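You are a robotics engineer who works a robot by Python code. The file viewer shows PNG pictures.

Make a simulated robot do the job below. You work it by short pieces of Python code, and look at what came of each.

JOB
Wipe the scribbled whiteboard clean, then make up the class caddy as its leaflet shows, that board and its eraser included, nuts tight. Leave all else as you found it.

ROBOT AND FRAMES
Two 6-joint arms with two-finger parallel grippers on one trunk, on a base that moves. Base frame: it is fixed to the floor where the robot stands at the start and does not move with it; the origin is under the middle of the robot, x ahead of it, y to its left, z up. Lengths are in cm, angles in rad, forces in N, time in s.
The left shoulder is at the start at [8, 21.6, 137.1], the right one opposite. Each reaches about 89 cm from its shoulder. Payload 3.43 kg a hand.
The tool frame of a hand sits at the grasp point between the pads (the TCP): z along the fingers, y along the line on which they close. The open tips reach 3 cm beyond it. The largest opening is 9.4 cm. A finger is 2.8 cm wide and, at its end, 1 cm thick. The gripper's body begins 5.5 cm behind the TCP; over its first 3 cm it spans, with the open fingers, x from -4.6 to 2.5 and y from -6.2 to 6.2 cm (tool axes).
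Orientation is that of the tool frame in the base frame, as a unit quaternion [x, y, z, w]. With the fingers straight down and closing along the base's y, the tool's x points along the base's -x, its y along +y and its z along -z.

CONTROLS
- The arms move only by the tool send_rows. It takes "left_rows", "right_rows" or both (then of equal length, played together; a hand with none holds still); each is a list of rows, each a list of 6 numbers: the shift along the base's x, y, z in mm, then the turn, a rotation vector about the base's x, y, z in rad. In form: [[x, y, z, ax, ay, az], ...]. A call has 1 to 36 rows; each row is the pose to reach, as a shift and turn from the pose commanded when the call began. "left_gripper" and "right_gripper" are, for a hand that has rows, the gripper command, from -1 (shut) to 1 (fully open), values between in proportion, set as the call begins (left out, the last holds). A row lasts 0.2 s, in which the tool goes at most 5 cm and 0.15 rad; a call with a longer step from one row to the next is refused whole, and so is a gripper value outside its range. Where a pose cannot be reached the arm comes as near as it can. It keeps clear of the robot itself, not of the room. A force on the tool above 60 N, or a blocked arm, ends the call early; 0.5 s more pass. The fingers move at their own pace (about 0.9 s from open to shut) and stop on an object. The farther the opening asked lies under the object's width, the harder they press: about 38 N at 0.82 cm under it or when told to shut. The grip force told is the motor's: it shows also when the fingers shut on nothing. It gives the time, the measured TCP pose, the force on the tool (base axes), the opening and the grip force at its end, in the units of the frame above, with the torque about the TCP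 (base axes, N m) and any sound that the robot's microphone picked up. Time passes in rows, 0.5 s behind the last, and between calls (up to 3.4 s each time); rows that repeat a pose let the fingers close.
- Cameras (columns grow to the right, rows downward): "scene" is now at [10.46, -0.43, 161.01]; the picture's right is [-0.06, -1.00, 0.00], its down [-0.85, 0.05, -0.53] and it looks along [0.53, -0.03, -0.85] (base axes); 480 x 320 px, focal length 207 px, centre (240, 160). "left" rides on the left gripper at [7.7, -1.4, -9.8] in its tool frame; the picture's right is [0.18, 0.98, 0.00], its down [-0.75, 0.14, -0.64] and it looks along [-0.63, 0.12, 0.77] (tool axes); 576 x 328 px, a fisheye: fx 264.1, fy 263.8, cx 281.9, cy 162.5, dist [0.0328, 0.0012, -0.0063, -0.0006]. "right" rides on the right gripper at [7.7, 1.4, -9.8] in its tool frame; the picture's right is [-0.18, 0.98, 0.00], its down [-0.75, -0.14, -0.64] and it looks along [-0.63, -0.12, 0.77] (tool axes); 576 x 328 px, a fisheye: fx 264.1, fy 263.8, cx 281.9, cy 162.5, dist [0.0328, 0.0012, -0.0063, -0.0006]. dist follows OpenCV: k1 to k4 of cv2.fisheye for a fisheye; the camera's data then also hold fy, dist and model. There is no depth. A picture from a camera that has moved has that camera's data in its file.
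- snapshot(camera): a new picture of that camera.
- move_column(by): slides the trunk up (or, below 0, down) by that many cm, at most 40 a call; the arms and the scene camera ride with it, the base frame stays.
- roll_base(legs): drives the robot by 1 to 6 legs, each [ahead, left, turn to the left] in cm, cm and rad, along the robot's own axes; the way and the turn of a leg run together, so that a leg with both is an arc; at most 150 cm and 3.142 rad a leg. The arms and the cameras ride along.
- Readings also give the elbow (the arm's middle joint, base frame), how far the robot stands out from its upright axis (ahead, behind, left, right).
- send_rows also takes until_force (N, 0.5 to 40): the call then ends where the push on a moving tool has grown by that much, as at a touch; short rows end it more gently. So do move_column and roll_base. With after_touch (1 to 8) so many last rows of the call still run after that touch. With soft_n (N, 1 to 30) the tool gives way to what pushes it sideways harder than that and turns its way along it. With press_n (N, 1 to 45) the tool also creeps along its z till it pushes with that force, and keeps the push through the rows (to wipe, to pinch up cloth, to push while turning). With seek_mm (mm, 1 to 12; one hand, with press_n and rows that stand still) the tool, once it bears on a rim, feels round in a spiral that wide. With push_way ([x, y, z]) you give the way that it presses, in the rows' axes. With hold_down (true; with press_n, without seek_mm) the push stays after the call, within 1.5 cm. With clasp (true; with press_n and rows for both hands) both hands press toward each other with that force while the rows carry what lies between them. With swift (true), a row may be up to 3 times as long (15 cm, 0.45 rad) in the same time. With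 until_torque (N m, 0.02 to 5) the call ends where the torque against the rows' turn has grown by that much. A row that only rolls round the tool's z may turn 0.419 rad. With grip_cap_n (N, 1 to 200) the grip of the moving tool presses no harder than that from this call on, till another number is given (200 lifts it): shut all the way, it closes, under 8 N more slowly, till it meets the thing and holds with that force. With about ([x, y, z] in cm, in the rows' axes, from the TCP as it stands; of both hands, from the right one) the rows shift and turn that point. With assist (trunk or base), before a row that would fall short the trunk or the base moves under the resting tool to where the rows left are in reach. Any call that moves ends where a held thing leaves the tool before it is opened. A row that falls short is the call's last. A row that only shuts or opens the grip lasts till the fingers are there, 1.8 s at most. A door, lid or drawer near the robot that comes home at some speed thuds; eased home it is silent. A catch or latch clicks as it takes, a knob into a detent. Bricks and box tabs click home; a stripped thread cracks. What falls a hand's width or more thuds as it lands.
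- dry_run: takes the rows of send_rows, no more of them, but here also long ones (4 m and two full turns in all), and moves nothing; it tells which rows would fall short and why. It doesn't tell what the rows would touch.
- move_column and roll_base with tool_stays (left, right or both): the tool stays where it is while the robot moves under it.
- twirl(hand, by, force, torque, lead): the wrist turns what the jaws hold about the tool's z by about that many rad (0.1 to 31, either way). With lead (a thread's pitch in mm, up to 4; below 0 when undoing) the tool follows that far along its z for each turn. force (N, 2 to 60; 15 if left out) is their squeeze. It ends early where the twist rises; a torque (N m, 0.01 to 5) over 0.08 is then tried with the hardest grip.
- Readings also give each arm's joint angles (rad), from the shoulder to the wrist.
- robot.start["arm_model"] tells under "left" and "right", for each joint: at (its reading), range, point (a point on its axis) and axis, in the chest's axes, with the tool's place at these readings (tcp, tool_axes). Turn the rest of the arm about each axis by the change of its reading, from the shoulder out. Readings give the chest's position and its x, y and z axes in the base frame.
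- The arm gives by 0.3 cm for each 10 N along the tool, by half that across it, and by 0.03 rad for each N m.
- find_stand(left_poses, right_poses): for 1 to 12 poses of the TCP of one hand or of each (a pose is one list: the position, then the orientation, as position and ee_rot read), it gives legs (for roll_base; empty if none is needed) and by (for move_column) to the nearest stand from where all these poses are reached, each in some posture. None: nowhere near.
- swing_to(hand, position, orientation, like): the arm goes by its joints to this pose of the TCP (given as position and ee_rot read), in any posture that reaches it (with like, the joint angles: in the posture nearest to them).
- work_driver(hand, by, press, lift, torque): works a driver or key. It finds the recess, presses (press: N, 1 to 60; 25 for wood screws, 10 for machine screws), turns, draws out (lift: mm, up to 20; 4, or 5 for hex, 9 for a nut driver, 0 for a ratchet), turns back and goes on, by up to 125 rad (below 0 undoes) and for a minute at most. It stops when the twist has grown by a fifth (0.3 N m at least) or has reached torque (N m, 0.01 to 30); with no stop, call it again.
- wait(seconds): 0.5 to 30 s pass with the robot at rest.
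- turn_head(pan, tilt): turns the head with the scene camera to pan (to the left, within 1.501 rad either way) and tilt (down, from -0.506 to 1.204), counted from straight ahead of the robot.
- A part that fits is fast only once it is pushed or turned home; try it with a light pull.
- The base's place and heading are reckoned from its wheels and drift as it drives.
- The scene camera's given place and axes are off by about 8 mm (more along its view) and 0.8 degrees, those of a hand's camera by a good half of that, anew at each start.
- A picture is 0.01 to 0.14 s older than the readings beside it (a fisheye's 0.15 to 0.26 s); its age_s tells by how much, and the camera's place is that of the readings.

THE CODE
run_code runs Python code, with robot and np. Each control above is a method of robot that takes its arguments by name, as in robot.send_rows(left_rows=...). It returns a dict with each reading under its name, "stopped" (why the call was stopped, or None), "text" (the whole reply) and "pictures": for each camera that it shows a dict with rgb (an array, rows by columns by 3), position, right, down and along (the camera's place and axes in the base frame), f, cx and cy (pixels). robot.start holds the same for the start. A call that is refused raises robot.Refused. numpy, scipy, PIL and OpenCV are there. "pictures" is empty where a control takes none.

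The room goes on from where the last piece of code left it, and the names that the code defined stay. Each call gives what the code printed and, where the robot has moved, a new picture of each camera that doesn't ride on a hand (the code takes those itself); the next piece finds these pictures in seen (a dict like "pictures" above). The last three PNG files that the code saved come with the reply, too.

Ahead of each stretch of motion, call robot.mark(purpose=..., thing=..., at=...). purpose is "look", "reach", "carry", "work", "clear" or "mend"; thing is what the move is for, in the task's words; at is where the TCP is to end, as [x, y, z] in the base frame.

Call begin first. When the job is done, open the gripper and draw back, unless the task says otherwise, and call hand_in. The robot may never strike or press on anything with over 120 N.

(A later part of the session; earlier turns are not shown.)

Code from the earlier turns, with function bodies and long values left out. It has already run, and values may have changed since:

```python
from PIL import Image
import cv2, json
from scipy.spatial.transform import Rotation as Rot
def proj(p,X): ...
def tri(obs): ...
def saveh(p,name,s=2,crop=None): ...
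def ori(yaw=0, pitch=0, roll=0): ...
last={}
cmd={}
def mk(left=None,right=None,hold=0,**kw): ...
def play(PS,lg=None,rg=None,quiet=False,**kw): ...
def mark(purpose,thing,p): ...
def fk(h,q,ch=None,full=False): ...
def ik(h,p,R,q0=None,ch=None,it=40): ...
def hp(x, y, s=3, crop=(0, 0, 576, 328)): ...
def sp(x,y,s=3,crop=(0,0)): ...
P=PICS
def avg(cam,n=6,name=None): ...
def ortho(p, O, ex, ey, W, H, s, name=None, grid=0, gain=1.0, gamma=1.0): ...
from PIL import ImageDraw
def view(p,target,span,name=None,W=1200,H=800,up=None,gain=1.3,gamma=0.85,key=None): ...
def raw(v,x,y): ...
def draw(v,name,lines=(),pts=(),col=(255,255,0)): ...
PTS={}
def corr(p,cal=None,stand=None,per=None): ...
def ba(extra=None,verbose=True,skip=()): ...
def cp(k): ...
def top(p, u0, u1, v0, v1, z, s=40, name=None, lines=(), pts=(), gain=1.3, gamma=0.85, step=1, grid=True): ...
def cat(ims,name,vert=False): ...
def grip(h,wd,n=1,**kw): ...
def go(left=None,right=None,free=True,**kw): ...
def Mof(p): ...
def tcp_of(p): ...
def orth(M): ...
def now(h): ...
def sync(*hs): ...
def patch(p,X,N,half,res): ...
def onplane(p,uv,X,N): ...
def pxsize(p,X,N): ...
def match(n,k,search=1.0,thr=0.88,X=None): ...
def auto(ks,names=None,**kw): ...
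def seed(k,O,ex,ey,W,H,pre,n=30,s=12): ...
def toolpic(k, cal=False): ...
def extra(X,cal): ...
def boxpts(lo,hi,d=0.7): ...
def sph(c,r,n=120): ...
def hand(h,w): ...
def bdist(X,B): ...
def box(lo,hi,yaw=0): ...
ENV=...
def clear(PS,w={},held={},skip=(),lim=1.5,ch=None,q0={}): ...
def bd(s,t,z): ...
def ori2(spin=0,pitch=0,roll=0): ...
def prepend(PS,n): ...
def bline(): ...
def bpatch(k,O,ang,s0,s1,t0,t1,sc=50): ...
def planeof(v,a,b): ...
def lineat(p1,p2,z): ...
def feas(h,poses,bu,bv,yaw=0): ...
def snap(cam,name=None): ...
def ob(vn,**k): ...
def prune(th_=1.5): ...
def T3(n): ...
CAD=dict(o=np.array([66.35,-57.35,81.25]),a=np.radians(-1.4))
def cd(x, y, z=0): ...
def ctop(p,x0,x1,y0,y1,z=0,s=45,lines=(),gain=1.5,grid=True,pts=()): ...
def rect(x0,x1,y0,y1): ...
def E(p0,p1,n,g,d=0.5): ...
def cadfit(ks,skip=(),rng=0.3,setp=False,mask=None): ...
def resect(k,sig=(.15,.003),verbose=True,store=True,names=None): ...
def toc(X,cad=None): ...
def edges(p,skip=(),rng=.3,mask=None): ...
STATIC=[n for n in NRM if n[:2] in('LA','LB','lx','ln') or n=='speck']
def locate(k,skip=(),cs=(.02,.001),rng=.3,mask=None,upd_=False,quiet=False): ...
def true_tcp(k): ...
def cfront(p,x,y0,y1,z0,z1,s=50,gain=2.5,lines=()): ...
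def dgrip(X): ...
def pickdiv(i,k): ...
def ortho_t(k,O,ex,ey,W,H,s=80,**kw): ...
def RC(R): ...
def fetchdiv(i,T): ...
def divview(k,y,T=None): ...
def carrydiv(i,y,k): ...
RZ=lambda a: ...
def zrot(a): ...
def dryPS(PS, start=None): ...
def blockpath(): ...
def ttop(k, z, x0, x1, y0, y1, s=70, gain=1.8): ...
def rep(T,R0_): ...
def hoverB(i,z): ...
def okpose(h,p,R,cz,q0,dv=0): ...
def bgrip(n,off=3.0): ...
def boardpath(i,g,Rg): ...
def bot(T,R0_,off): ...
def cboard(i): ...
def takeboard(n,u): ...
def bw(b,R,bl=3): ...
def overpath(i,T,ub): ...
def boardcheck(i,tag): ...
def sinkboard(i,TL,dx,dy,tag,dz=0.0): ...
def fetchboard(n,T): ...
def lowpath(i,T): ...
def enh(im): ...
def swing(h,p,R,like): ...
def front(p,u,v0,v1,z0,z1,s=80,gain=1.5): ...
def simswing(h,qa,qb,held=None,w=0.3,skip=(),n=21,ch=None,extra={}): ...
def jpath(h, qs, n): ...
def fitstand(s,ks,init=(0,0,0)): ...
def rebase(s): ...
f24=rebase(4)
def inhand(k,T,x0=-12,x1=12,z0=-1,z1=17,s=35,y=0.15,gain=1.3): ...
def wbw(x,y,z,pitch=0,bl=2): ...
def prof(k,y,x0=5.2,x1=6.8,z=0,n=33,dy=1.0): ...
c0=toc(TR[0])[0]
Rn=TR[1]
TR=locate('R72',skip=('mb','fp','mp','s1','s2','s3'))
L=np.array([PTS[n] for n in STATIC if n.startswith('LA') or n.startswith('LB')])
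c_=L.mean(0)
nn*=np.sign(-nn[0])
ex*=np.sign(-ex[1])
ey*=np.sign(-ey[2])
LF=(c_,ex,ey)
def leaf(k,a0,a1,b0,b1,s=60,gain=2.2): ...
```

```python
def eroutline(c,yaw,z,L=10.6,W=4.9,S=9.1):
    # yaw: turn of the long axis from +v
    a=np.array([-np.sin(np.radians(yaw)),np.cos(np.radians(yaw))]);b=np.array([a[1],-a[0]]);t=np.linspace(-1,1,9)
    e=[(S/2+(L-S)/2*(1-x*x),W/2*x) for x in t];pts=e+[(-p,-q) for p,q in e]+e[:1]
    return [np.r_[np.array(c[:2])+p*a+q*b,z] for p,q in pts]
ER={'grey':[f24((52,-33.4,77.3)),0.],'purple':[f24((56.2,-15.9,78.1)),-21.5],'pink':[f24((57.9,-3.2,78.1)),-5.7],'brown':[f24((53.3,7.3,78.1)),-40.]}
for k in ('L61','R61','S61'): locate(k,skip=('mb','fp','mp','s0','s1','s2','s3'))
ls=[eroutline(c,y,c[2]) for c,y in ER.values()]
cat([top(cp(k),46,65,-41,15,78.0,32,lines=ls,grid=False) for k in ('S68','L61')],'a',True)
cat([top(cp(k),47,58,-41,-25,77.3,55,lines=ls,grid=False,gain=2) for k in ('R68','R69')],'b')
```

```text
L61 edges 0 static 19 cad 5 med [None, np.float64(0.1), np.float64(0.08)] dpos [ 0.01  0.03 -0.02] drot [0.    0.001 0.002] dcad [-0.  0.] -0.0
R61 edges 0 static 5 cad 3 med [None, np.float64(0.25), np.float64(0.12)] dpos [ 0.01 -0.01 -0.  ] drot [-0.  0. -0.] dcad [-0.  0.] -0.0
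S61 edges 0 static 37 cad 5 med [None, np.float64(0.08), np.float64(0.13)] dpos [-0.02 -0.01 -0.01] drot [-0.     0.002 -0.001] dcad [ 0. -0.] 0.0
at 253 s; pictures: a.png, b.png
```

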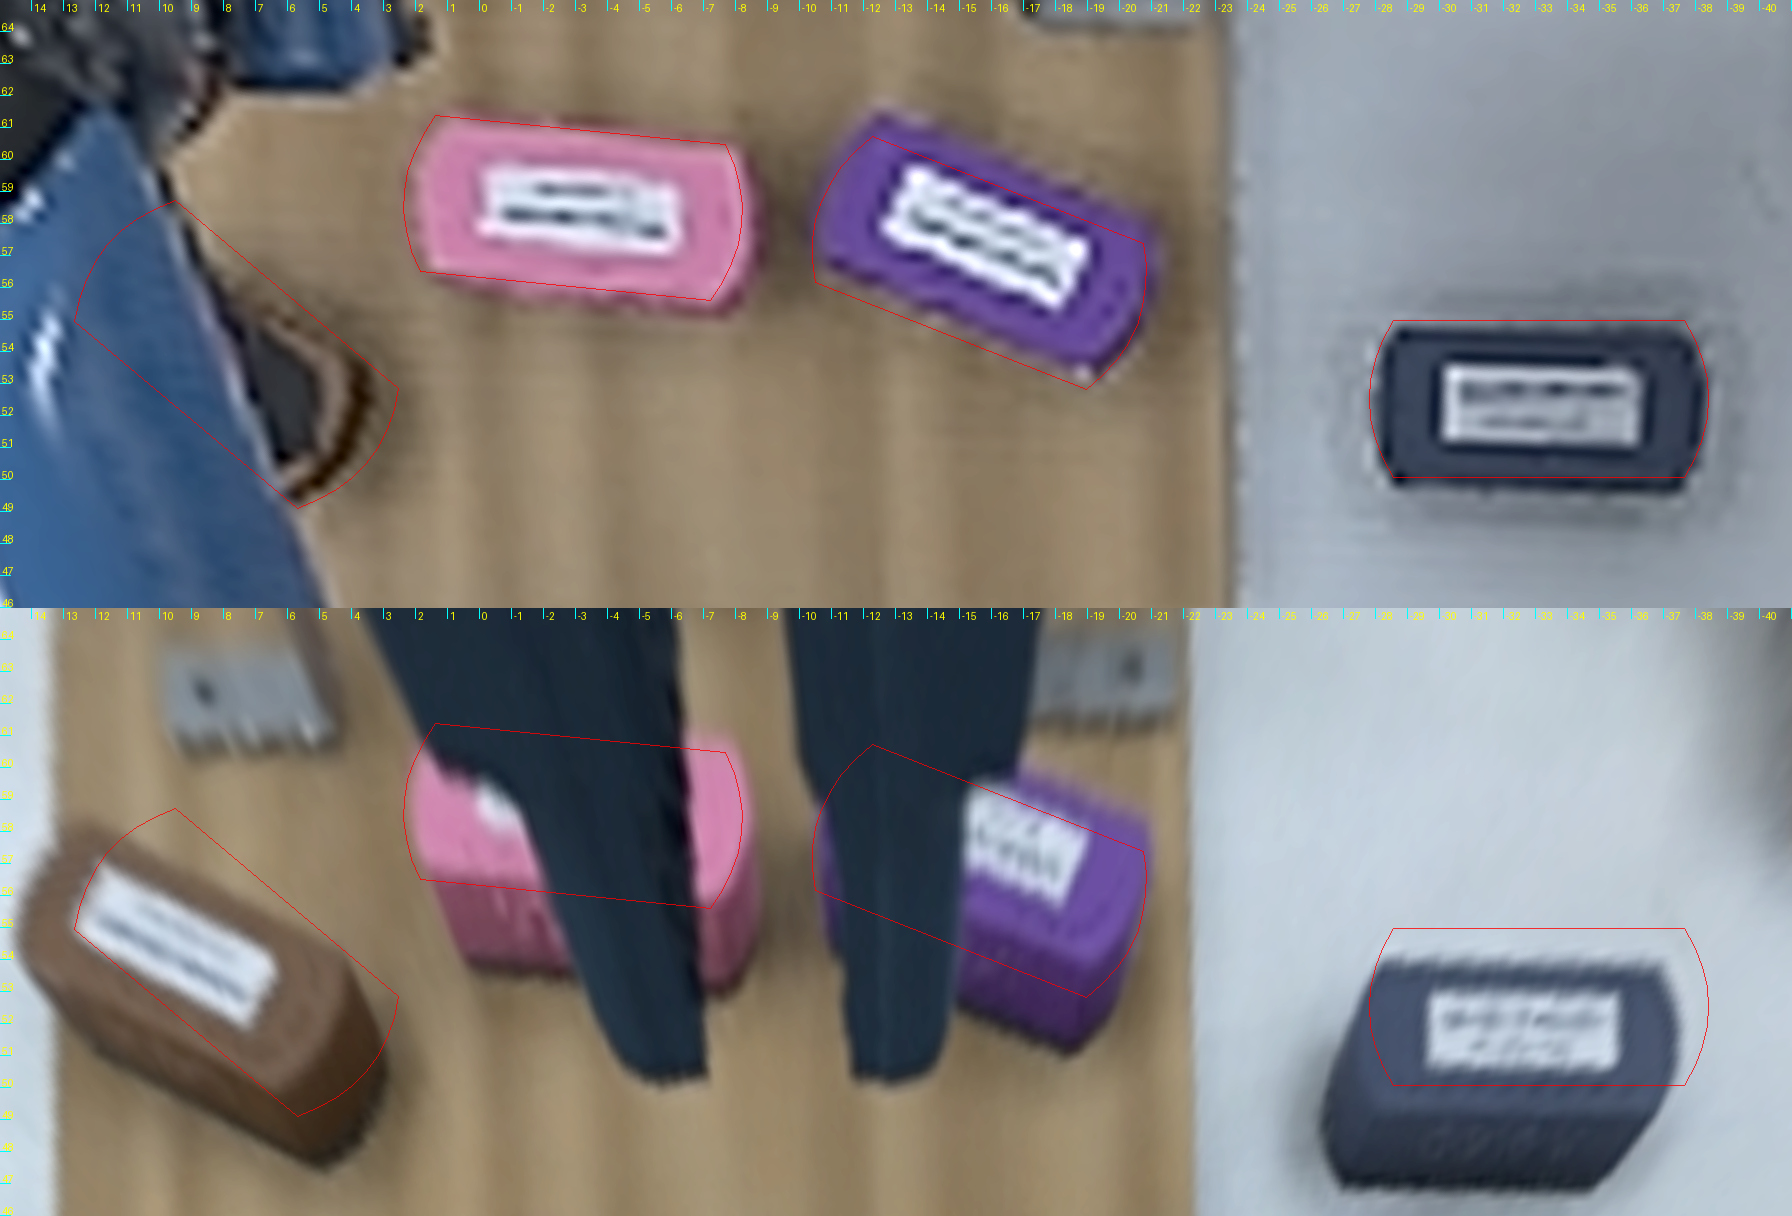

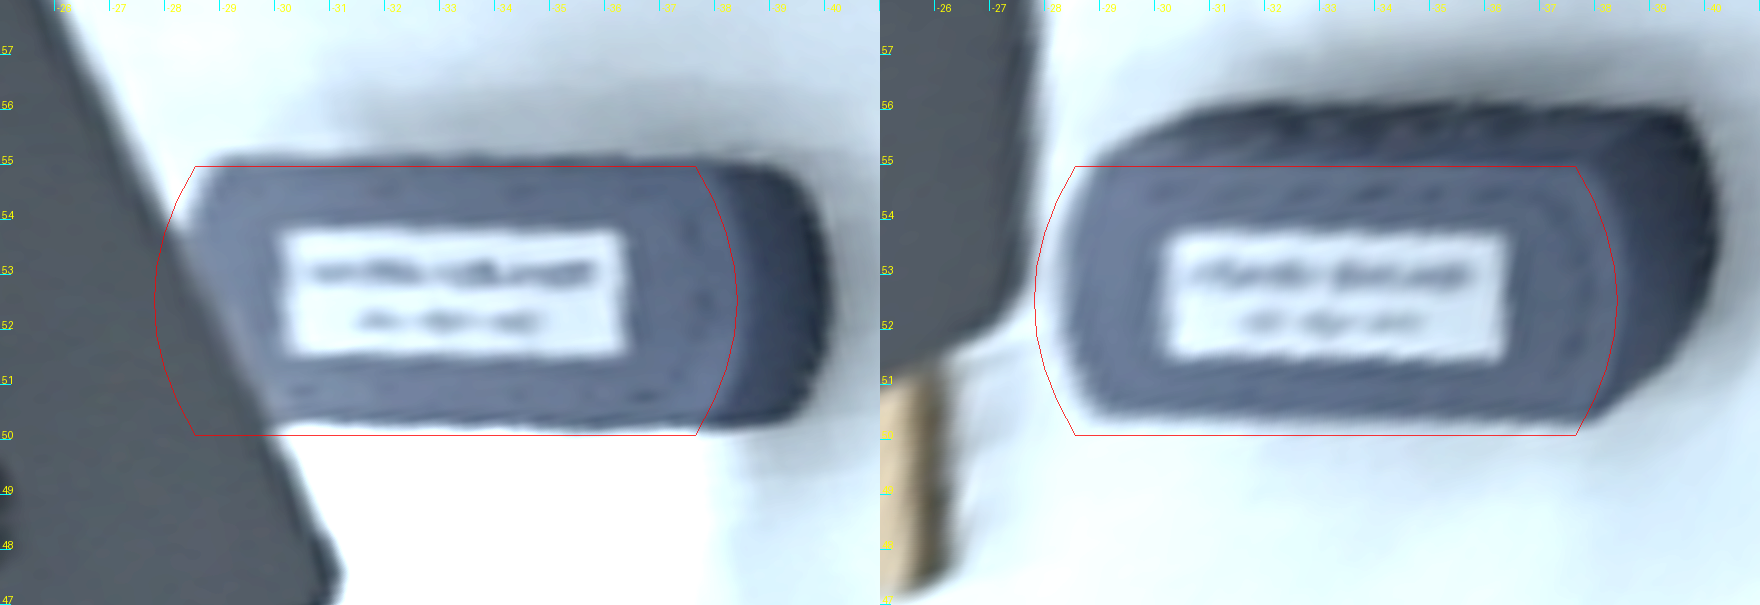

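```python
def labelrect(p,C,Rm,s=50,show=None,hw=(3.9,1.75)):
    # C: label centre guess, Rm: columns a,w,n. returns the four corners (3D, on that plane)
    a,w=Rm[:,0],Rm[:,1];O=C-hw[0]*a-hw[1]*w
    im=ortho(p,O,a,w,2*hw[0],2*hw[1],s).astype(np.float32);g=im.min(2) if False else im[...,1]
    g=cv2.GaussianBlur(g,(0,0),1.0);H,W=g.shape;hi=np.percentile(g[H//3:2*H//3,W//4:3*W//4],85)
    def edge(prof):
        lo=np.median(prof[:6]);j=np.argmax(prof>(lo+hi)/2)
        if j<4: return np.nan
        j0=max(j-14,0);seg=prof[j0:j+14];d=np.clip(np.diff(seg),0,None);d=np.clip(d-0.35*d.max(),0,None);return j0+(d*(np.arange(len(d))+1.0)).sum()/d.sum()
    def fit(ts,es):
        ts=np.array(ts,float);es=np.array(es);m=np.isfinite(es)
        if m.sum()<4: return None
        c=np.polyfit(ts[m],es[m],1);r=np.abs(np.polyval(c,ts)-es);m&=r<max(1.5,2.5*np.nanmedian(r));return np.polyfit(ts[m],es[m],1)
    xs=range(int(W/2-2.4*s),int(W/2+2.4*s),6);ys=range(int(H/2-.75*s),int(H/2+.75*s),4)
    T=fit([x+.5 for x in xs],[edge(g[:,x-2:x+3].mean(1)) for x in xs]);B=fit([x+.5 for x in xs],[H-edge(g[::-1,x-2:x+3].mean(1)) for x in xs])
    Lf=fit([y+.5 for y in ys],[edge(g[y-2:y+3].mean(0)) for y in ys]);Rr=fit([y+.5 for y in ys],[W-edge(g[y-2:y+3,::-1].mean(0)) for y in ys])
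    if any(x is None for x in (T,B,Lf,Rr)): return None,Image.fromarray(im.astype(np.uint8))
    cs=[]
    for h_,v_ in ((T,Lf),(T,Rr),(B,Rr),(B,Lf)):
        x=(v_[0]*h_[1]+v_[1])/(1-v_[0]*h_[0]);cs.append((x,np.polyval(h_,x)))
    I=Image.fromarray(np.clip(im*1.5,0,255).astype(np.uint8));ImageDraw.Draw(I).line([(x-.5,y-.5) for x,y in cs+cs[:1]],fill=(255,0,0))
    return np.array([O+x/s*a+y/s*w for x,y in cs]),I
def Eflat(yaw): 
    a=np.array([np.sin(np.radians(yaw)),-np.cos(np.radians(yaw)),0]);n=np.array([0,0,1.]);return np.array([a,np.cross(n,a),n]).T
ER={'grey':[np.array([52.62,-33.3,77.3]),-0.3],'purple':[np.array([57.3,-15.65,78.1]),-21.5],'pink':[np.array([58.4,-3.1,78.1]),-5.],'brown':[np.array([54.3,9.4,78.1]),-30.]}
def erview(n,ks,update=False):
    c,y=ER[n];ims=[];obs=[]
    for k in ks:
        cs,I=labelrect(cp(k),c,Eflat(y));ims.append(I)
        if cs is None: print(k,'none');continue
        d=cs[1]-cs[0]+cs[2]-cs[3];yw=np.degrees(np.arctan2(d[0],-d[1]));m=cs.mean(0)
        print(n,k,m.round(2),round(yw,1),'L',(np.linalg.norm(d)/2).round(2),'W',(np.linalg.norm(cs[3]-cs[0]+cs[2]-cs[1])/2).round(2));obs.append((cp(k),*proj(cp(k),m)[0]))
        if update: ER[n]=[m,yw]
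    if len(obs)>1: print('tri',tri(obs))
    return ims
cat(erview('grey',['R68','R69','R71','R61','L61']),'a')
```

```text
grey R68 [ 52.68 -33.26  77.3 ] -1.1 L 6.11 W 2.23
grey R69 [ 52.63 -33.27  77.3 ] -0.9 L 6.13 W 2.24
grey R71 [ 52.65 -33.27  77.3 ] -0.8 L 6.08 W 2.24
grey R61 [ 52.89 -32.97  77.3 ] -0.8 L 6.17 W 2.4
grey L61 [ 52.83 -33.21  77.3 ] -0.9 L 6.08 W 2.36
tri (array([ 52.673, -33.22 ,  77.342]), [0.06, 0.07, 0.07, 0.12, 0.09])
at 253 s; pictures: a.png
```

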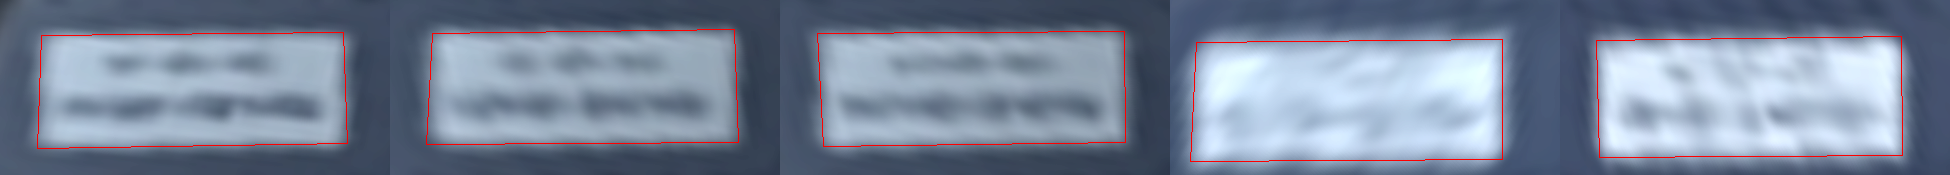

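```python
ER['grey']=[np.array([52.67,-33.25,77.33]),-0.9]
s_=0.70711
GD=(np.array([4.667,0,2.275]),Rot.from_matrix(np.array([[-s_,0,s_],[0,1,0],[-s_,0,-s_]]).T))   # tool in the eraser's frame (origin at its middle)
def epose(n): c,y=ER[n];return c-[0,0,1.15],Rot.from_matrix(Eflat(y))
def comp(A,B): return (A[0]+A[1].apply(B[0]),A[1]*B[1])
def inv(A): return (-A[1].inv().apply(A[0]),A[1].inv())
EUP=Rot.from_matrix(np.array([[0,0,1],[0,1,0],[-1,0,0.]]).T)
PY={'grey':8.5,'purple':2.84,'pink':-2.84,'brown':-8.5}
def pocket(n,zb,dx=0): return (cd(1.48+dx,PY[n],zb+5.3),RC(EUP))
EPTS=boxpts((-5.1,-2.45,-1.15),(5.1,2.45,1.15),0.7)
def heldpts(G): I=inv(G);return I[0]+I[1].apply(EPTS)
def setenv_er():
    for n,(c,y) in ER.items(): ENV[{'grey':'geraser'}.get(n,n)]=(c-[0,0,1.15],np.array([5.2,2.45,1.15]),Eflat(y))
setenv_er();ENV['cb0']=cboard(0)
sync('right');p0,R0=cmd['right']
G=comp(epose('grey'),GD);pre=(G[0]-3.0*G[1].apply([0,0,1])+[0,0,1.5],G[1])
wps=[(p0+[0,0,4.0],R0,1.5),(np.array([62,-53,94.]),ori2(0,12,15),5),(pre[0]+[0,-3,5],ori2(-75,0,40),3),pre]
PS=mk(None,wps,v=4,w=.135)
clear(PS,w={'right':1.1},skip=('cb0',),lim=2.5);clear({'right':PS['right'][6:]},w={'right':6.8},lim=2.5);dryPS(PS)
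print(ik('right',*G,q0=[-.5,0,0,1.5,-1,-1,1.5],it=100))
Gp=comp(epose('pink'),GD);print(ik('right',*Gp,q0=[-.8,0,0,1.5,-1,-1,1.5],it=100))
Gc=comp(pocket('grey',-5.1),GD);print(Gc[0],ik('right',*Gc,q0=[0,0,0,1.5,0,-1,0],it=100))
```

```text
28 rows; near: {('right', 'fing', 'cb1'): (0.9, 0), ('right', 'fing', 'geraser'): (1.72, 27)} | IK trouble: [] | q end {'right': [0.13, -0.26, 0.0, 1.58, 0.78, -1.49, 1.3]}
22 rows; near: {('right', 'fing', 'cb0'): (1.45, 0), ('right', 'fing', 'geraser'): (1.97, 21)} | IK trouble: [] | q end {'right': [0.13, -0.26, 0.0, 1.58, 0.78, -1.49, 1.3]}
dry: every row is in reach
(array([ 0.039, -0.222,  0.   ,  1.429,  0.809, -1.351,  1.274]), np.float64(0.0001224860575826073), np.float64(0.656067176288389), 5)
(array([-0.82 ,  0.25 ,  0.   ,  0.915,  0.805, -0.677,  1.93 ]), np.float64(9.881985256393424e-05), np.float64(0.8796735959357466), 3)
[ 66.258 -48.497  86.117] (array([-0.144, -0.311,  0.   ,  1.757, -0.162, -0.672,  0.229]), np.float64(0.0019074311493342117), np.float64(0.8086888161837418), 3)
at 253 s; pictures: scene
```

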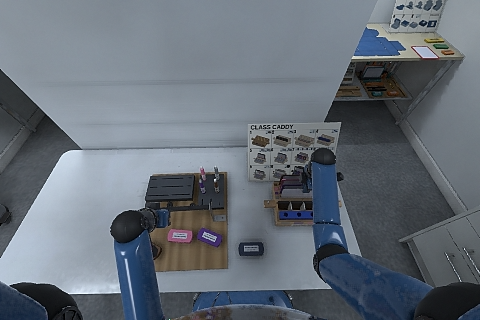

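```python
mark('clear','wiped whiteboard',p0+[0,0,4])
P1=mk(None,[(p0+[-0.1,0,4.0],R0)],v=2.5)
play(prepend(P1,3),rg=1.1)
mark('reach','grey eraser',G[0])
PS=mk(None,wps[1:],v=4,w=.135)
play(PS,rg=6.8)
avg('right',5,'R73');avg('scene',4,'S73');saveh(P['R73'],'a.png');cat(erview('grey',['R73']),'b');print(now('right')[0],pre[0])
```

```text
right p [ 72.35 -57.33  95.  ] z [ 0.004 -0.    -1.   ] y [-1.     0.029 -0.004] F [0.4 0.1 0.4] Tq [-0.03  0.    0.02] w 1.12 gf 0.1 q [ 0.12  0.26  0.    1.61  0.   -1.86 -1.69]
t 255.3 stopped None chest [ 21.  -29.  143.7] ["right joints allow a turn about the tool's z of: [4.712, -1.222]"]
right p [ 52.58 -40.05  81.99] z [ 0.013  0.709 -0.705] y [ 1.    -0.018  0.   ] F [-1.   0.6  0. ] Tq [ 0.01 -0.01 -0.01] w 6.75 gf 0.0 q [ 0.13 -0.26  0.    1.59  0.78 -1.5   1.3 ]
t 261.2 stopped None chest [ 21.  -29.  143.7] ["right joints allow a turn about the tool's z of: [1.571, -4.189]"]
grey R73 [ 52.31 -33.44  77.33] -1.0 L 5.98 W 2.21
[ 52.596 -40.066  82.133] [ 52.563 -40.037  82.076]
at 261 s; pictures: scene, a.png, b.png
```

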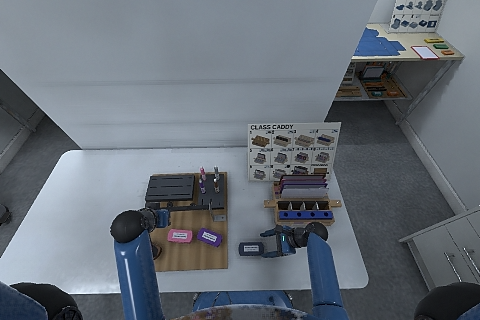

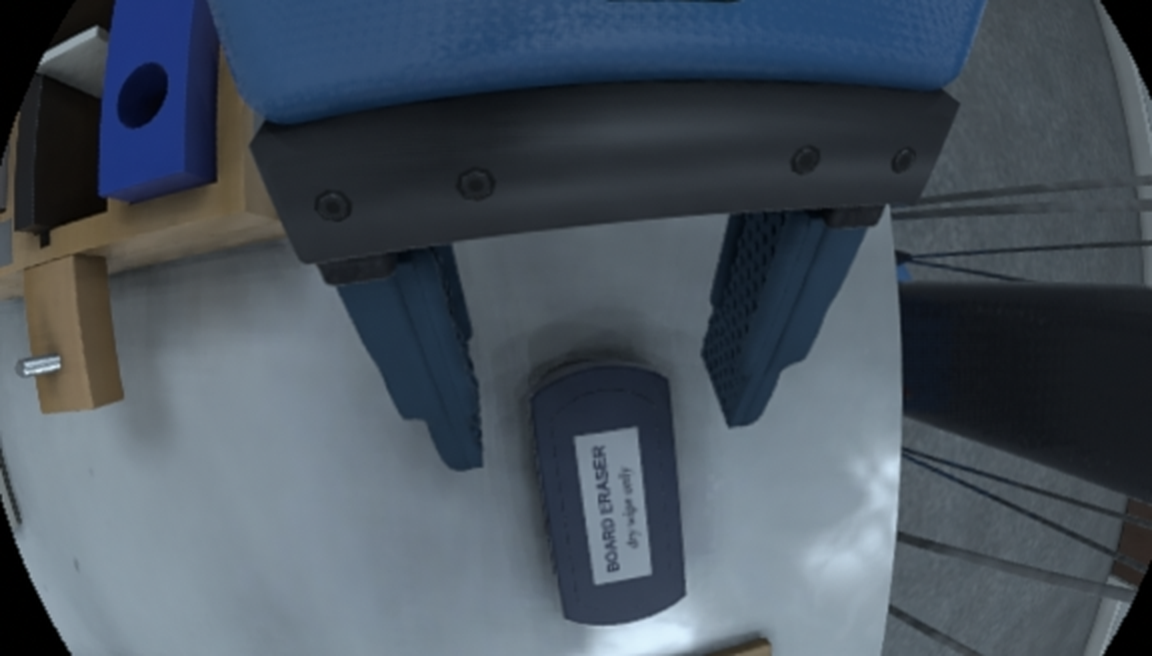

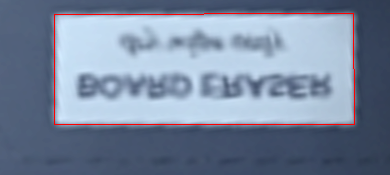

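```python
ER['grey']=[np.array([52.31,-33.44,77.33]),-1.0];G=comp(epose('grey'),GD)
go(None,[(G[0]+[0,-.5,1.2],G[1],1),G],v=1.2,until_force=4)
avg('right',4,'R74');erview('grey',['R74']);print(now('right')[0],G[0])
if not last['stopped']:
    grip('right',0,n=4);avg('right',5,'R75');cat(erview('grey',['R75']),'b');saveh(P['R75'],'a.png')
```

```text
right p [ 51.97 -38.02  78.3 ] z [ 0.014  0.71  -0.705] y [ 1.    -0.019  0.002] F [ 0.2 -0.5  0.3] Tq [ 0.02 -0.01 -0.01] w 6.75 gf 0.1 q [ 0.04 -0.24  0.    1.44  0.81 -1.35  1.27]
t 263.4 stopped None chest [ 21.  -29.  143.7] ["right joints allow a turn about the tool's z of: [1.745, -4.189]"]
grey R74 [ 52.33 -33.42  77.33] -0.6 L 5.94 W 2.19
[ 52.139 -38.034  78.403] [ 52.229 -38.106  78.455]
right p [ 52.05 -38.    78.59] z [ 0.012  0.706 -0.708] y [ 1.    -0.017  0.   ] F [-0.1 -0.1  0.3] Tq [0.02 0.01 0.01] w 4.87 gf 37.8 q [ 0.04 -0.24  0.    1.45  0.81 -1.35  1.28]
t 264.7 stopped None chest [ 21.  -29.  143.7] ['left_mean force: [0.13, 0.11, -0.09]', 'right_mean force: [0.26, 0.02, 0.16]', "right joints allow a turn about the tool's z of: [1.745, -4.189]"]
grey R75 [ 52.19 -33.53  77.33] -1.2 L 6.01 W 2.23
at 265 s; pictures: scene, b.png, a.png
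```

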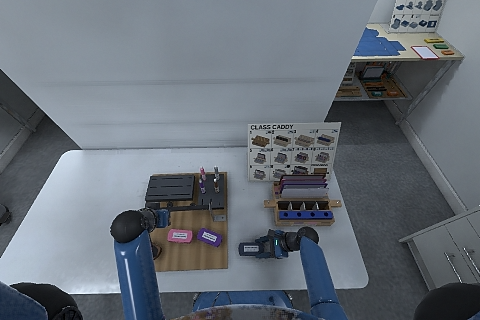

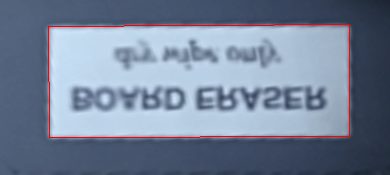

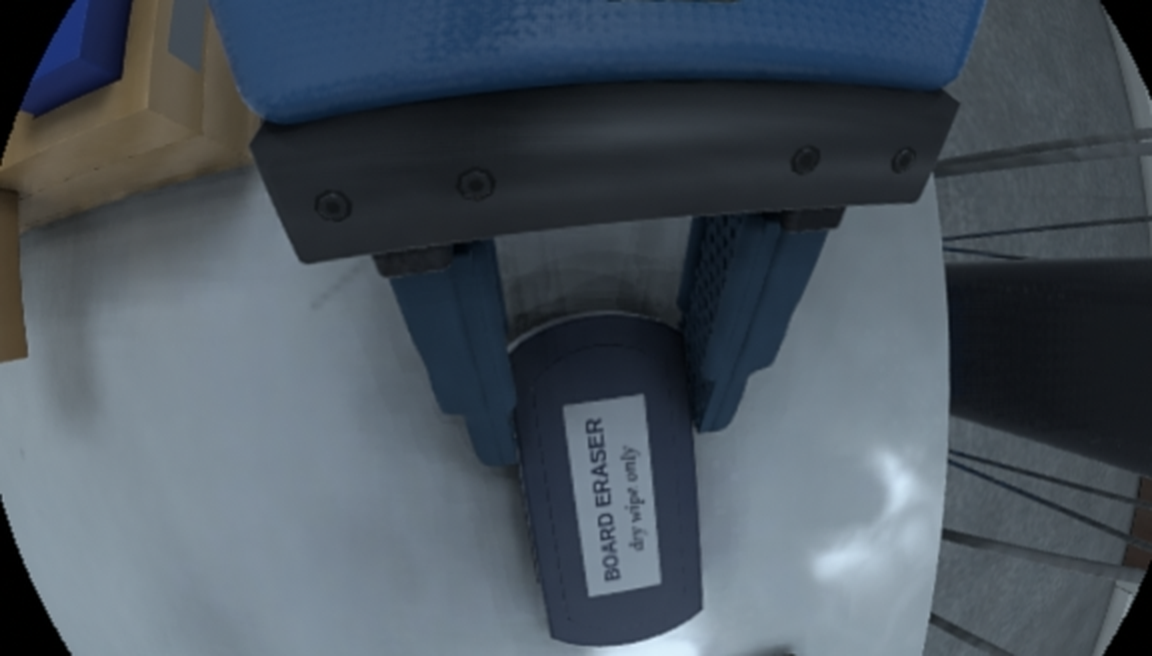

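```python
def erinhand(k,G,L=5.98,show=True):
    p=toolpic(k,True);E=inv(G);Rm=E[1].as_matrix();C=E[0]+1.15*Rm[:,2]
    for it in range(2):
        cs,I=labelrect(p,C,Rm);d=(cs[1]-cs[0]+cs[2]-cs[3])/2;sc=L/np.linalg.norm(d);C=p['position']+(cs.mean(0)-p['position'])*sc
        yw=np.arctan2(d@Rm[:,1],d@Rm[:,0]);Rm=Rm@RZ(yw)
    G2=inv((C-1.15*Rm[:,2],Rot.from_matrix(Rm)))
    print('tool in eraser',G2[0].round(2),'rot',(G2[1]*G[1].inv()).as_rotvec().round(4),'W ends',np.linalg.norm(cs[3]-cs[0]).round(3),np.linalg.norm(cs[2]-cs[1]).round(3));return G2
GH=erinhand('R75',GD)
sync('right');p0,R0=cmd['right']
def ew(n,zb,dx=0,G=None,bl=1.0): T=comp(pocket(n,zb,dx),G or GH);return (T[0],T[1],bl)
H=ew('grey',4.0,-1.2,bl=1.5)
wps=[(p0+[0,0,3.5],R0,2.5),(np.array([56,-44,92.5]),Rot.from_rotvec((H[1]*R0.inv()).as_rotvec()*0.6)*R0,4),H,ew('grey',3.0,0,bl=.5)]
PS=mk(None,wps,v=3.5,w=.13)
c_=cmd['right'];cmd['right']=PS['right'][-1];PS['right']+=mk(None,[ew('grey',1.9)],v=0.5)['right'];cmd['right']=c_
clear(PS,held={'right':heldpts(GH)},skip=('geraser',),lim=1.5);dryPS(PS)
```

```text
tool in eraser [ 4.61 -0.03  2.23] rot [ 0.    -0.     0.003] W ends 2.209 2.214
25 rows; near: {('right', 'fing', 'table'): (1.46, 0), ('right', 'held', 'table'): (1.13, 0), ('right', 'held', 'cblock'): (0.93, 15), ('right', 'held', 'cd2'): (0.53, 24), ('right', 'held', 'earL'): (1.23, 24), ('right', 'held', 'cstrip'): (1.11, 24)} | IK trouble: [] | q end {'right': [-0.14, -0.33, 0.0, 2.0, -0.13, -0.89, 0.18]}
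dry: every row is in reach
at 265 s; pictures: scene
```

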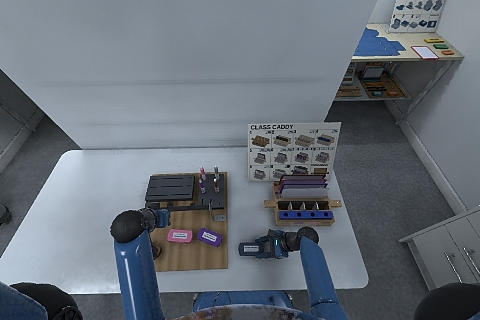

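```python
def ercarry(n,via):
    H=ew(n,4.2,-1.2,bl=1.5);p0,R0=cmd['right']
    wps=[(p0+[0,0,3.5],R0,2.5)]+[(np.array(p,float),Rot.from_rotvec((H[1]*R0.inv()).as_rotvec()*f)*R0,4) for p,f in via]+[H,ew(n,3.0,0,bl=.5)]
    PS=mk(None,wps,v=3.5,w=.13)
    c_=cmd['right'];cmd['right']=PS['right'][-1];PS['right']+=mk(None,[ew(n,1.9)],v=0.5)['right'];cmd['right']=c_;return PS
PS=ercarry('grey',[((56,-44,93.5),.6)])
mark('carry','grey eraser',ew('grey',-5.1)[0])
play(PS)
SK=('mb','fp','mp','s0','s1','s2','s3')
avg('right',6,'R76');avg('left',6,'L76');avg('scene',6,'S76')
GH=erinhand('R76',GH);TR=locate('R76',skip=SK);locate('L76',skip=SK);locate('S76',skip=SK)
def erbot(T,G): E=comp(T,inv(G));print('bottom',toc(E[0]+E[1].apply([-5.3,0,0]))[0].round(2),'top',toc(E[0]+E[1].apply([5.3,0,0]))[0].round(2),'rot',(Rot.from_euler('z',-CAD['a'])*E[1]*EUP.inv()).as_rotvec().round(4));return E
E=erbot(TR,GH);erbot(now('right'),GH)
saveh(P['R76'],'a.png');saveh(P['L76'],'b.png')
```

```text
right p [ 66.39 -48.49  93.04] z [ 0.706 -0.02  -0.708] y [ 0.026  1.    -0.002] F [-0.   0.6  0.2] Tq [ 0.04 -0.    0.02] w 4.87 gf 38.4 q [-0.14 -0.33  0.    2.   -0.13 -0.89  0.18]
t 269.9 stopped None chest [ 21.  -29.  143.7] ["right joints allow a turn about the tool's z of: [2.793, -3.142]"]
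tool in eraser [ 4.6  -0.03  2.22] rot [-0.  0. -0.] W ends 2.212 2.211
R76 edges 0 static 9 cad 0 med [None, np.float64(0.4), None] dpos [0.09 0.06 0.13] drot [ 0.001 -0.003  0.001] dcad [0. 0.] 0.0
L76 edges 0 static 45 cad 0 med [None, np.float64(0.14), None] dpos [0.13 0.12 0.04] drot [ 0.    -0.002  0.005] dcad [0. 0.] 0.0
S76 edges 0 static 46 cad 0 med [None, np.float64(0.1), None] dpos [0.04 0.02 0.02] drot [ 0.001 -0.003  0.001] dcad [0. 0.] 0.0
bottom [1.72 8.64 2.1 ] top [ 1.7   8.63 12.7 ] rot [ 0.001 -0.002  0.003]
bottom [1.59 8.55 1.92] top [ 1.61  8.55 12.52] rot [-0.     0.002  0.002]
at 270 s; pictures: scene, a.png, b.png
```

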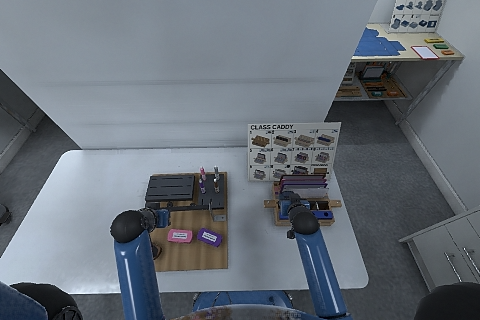

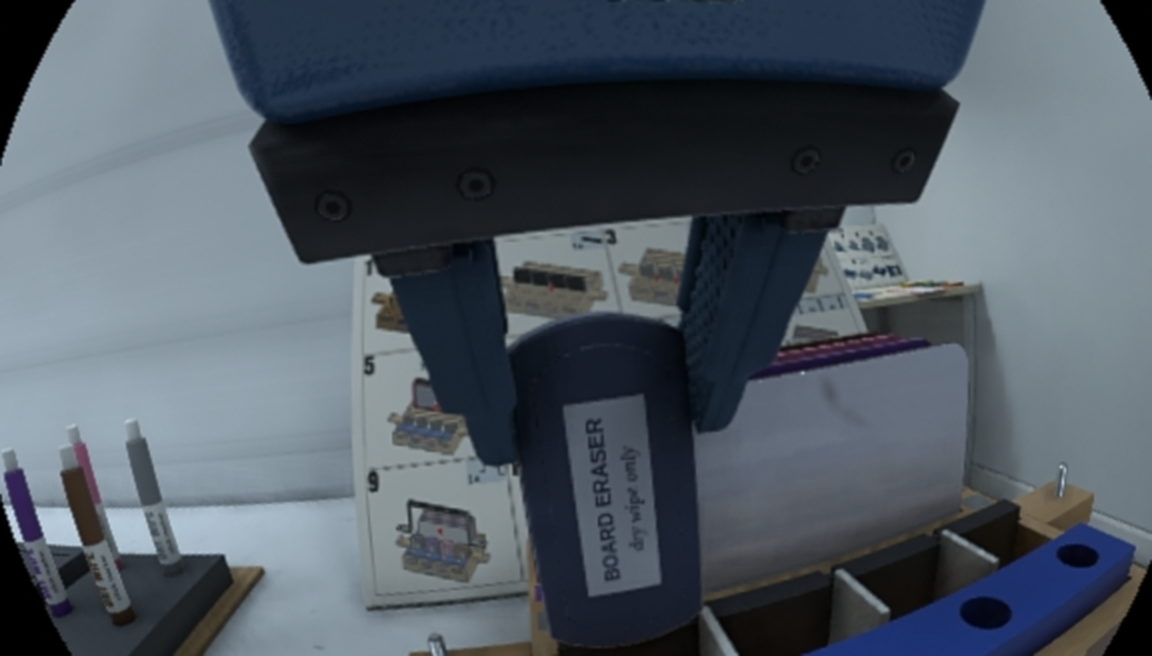

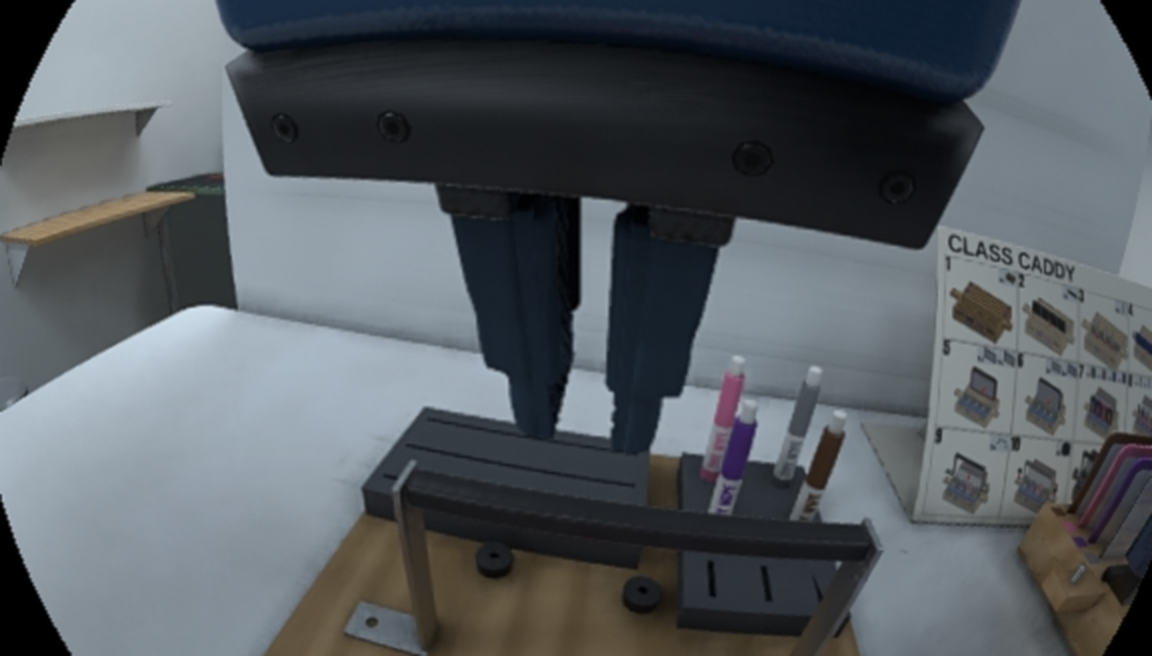

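```python
def rect(x0,x1,y0,y1,z): return [cd(x0,y0,z),cd(x1,y0,z),cd(x1,y1,z),cd(x0,y1,z),cd(x0,y0,z)]
def circ(x,y,z,r): return [cd(x+r*np.cos(t),y+r*np.sin(t),z) for t in np.linspace(0,2*np.pi,25)]
def cadlines():
    L=[rect(2.8,4.0,-11.2,11.2,1.0),rect(-4.4,-0.6,-11.2,11.2,1.5)]+[rect(0,3.3,y-.2,y+.2,1.6) for y in (5.68,0,-5.68)]+[circ(-2.49,y,1.5,.95) for y in (8.52,2.84,-2.84,-8.52)]+[circ(3.38,y,1.7,.3) for y in (15.45,-15.45)]
    return L
def erlines(E): return [[E[0]+E[1].apply([p[1],p[0],n]) for p in eroutline((0,0),0,0)] for n in (1.15,-1.15)]
print(ENV['cstrip'][1],toc(ENV['cstrip'][0]),ENV['cblock'][1],toc(ENV['cblock'][0]),ENV['cd2'][1],toc(ENV['cd2'][0]))
v=view(cp('R76'),cd(1,2,1),30,gain=2.2,W=1800,H=900);draw(v,'a',cadlines()+[(l,'red') for l in erlines(E)])
v=view(cp('L76'),cd(2,9,2),16,gain=2.2,W=1000,H=900);draw(v,'b',cadlines()+[(l,'red') for l in erlines(E)])
cat([ctop(cp('R72'),-5,5,-3,16,1.2,90,grid=False,lines=[[toc(X)[0] for X in l] for l in cadlines()])],'c')
```

```text
[ 0.6 11.1  1. ] [[3.4 0.  0. ]] [ 1.6  11.05  1.55] [[-2.49 -0.    0.  ]] [1.68 0.19 1.6 ] [[1.48 5.68 0.  ]]
at 270 s; pictures: a.png, b.png, c.png
```

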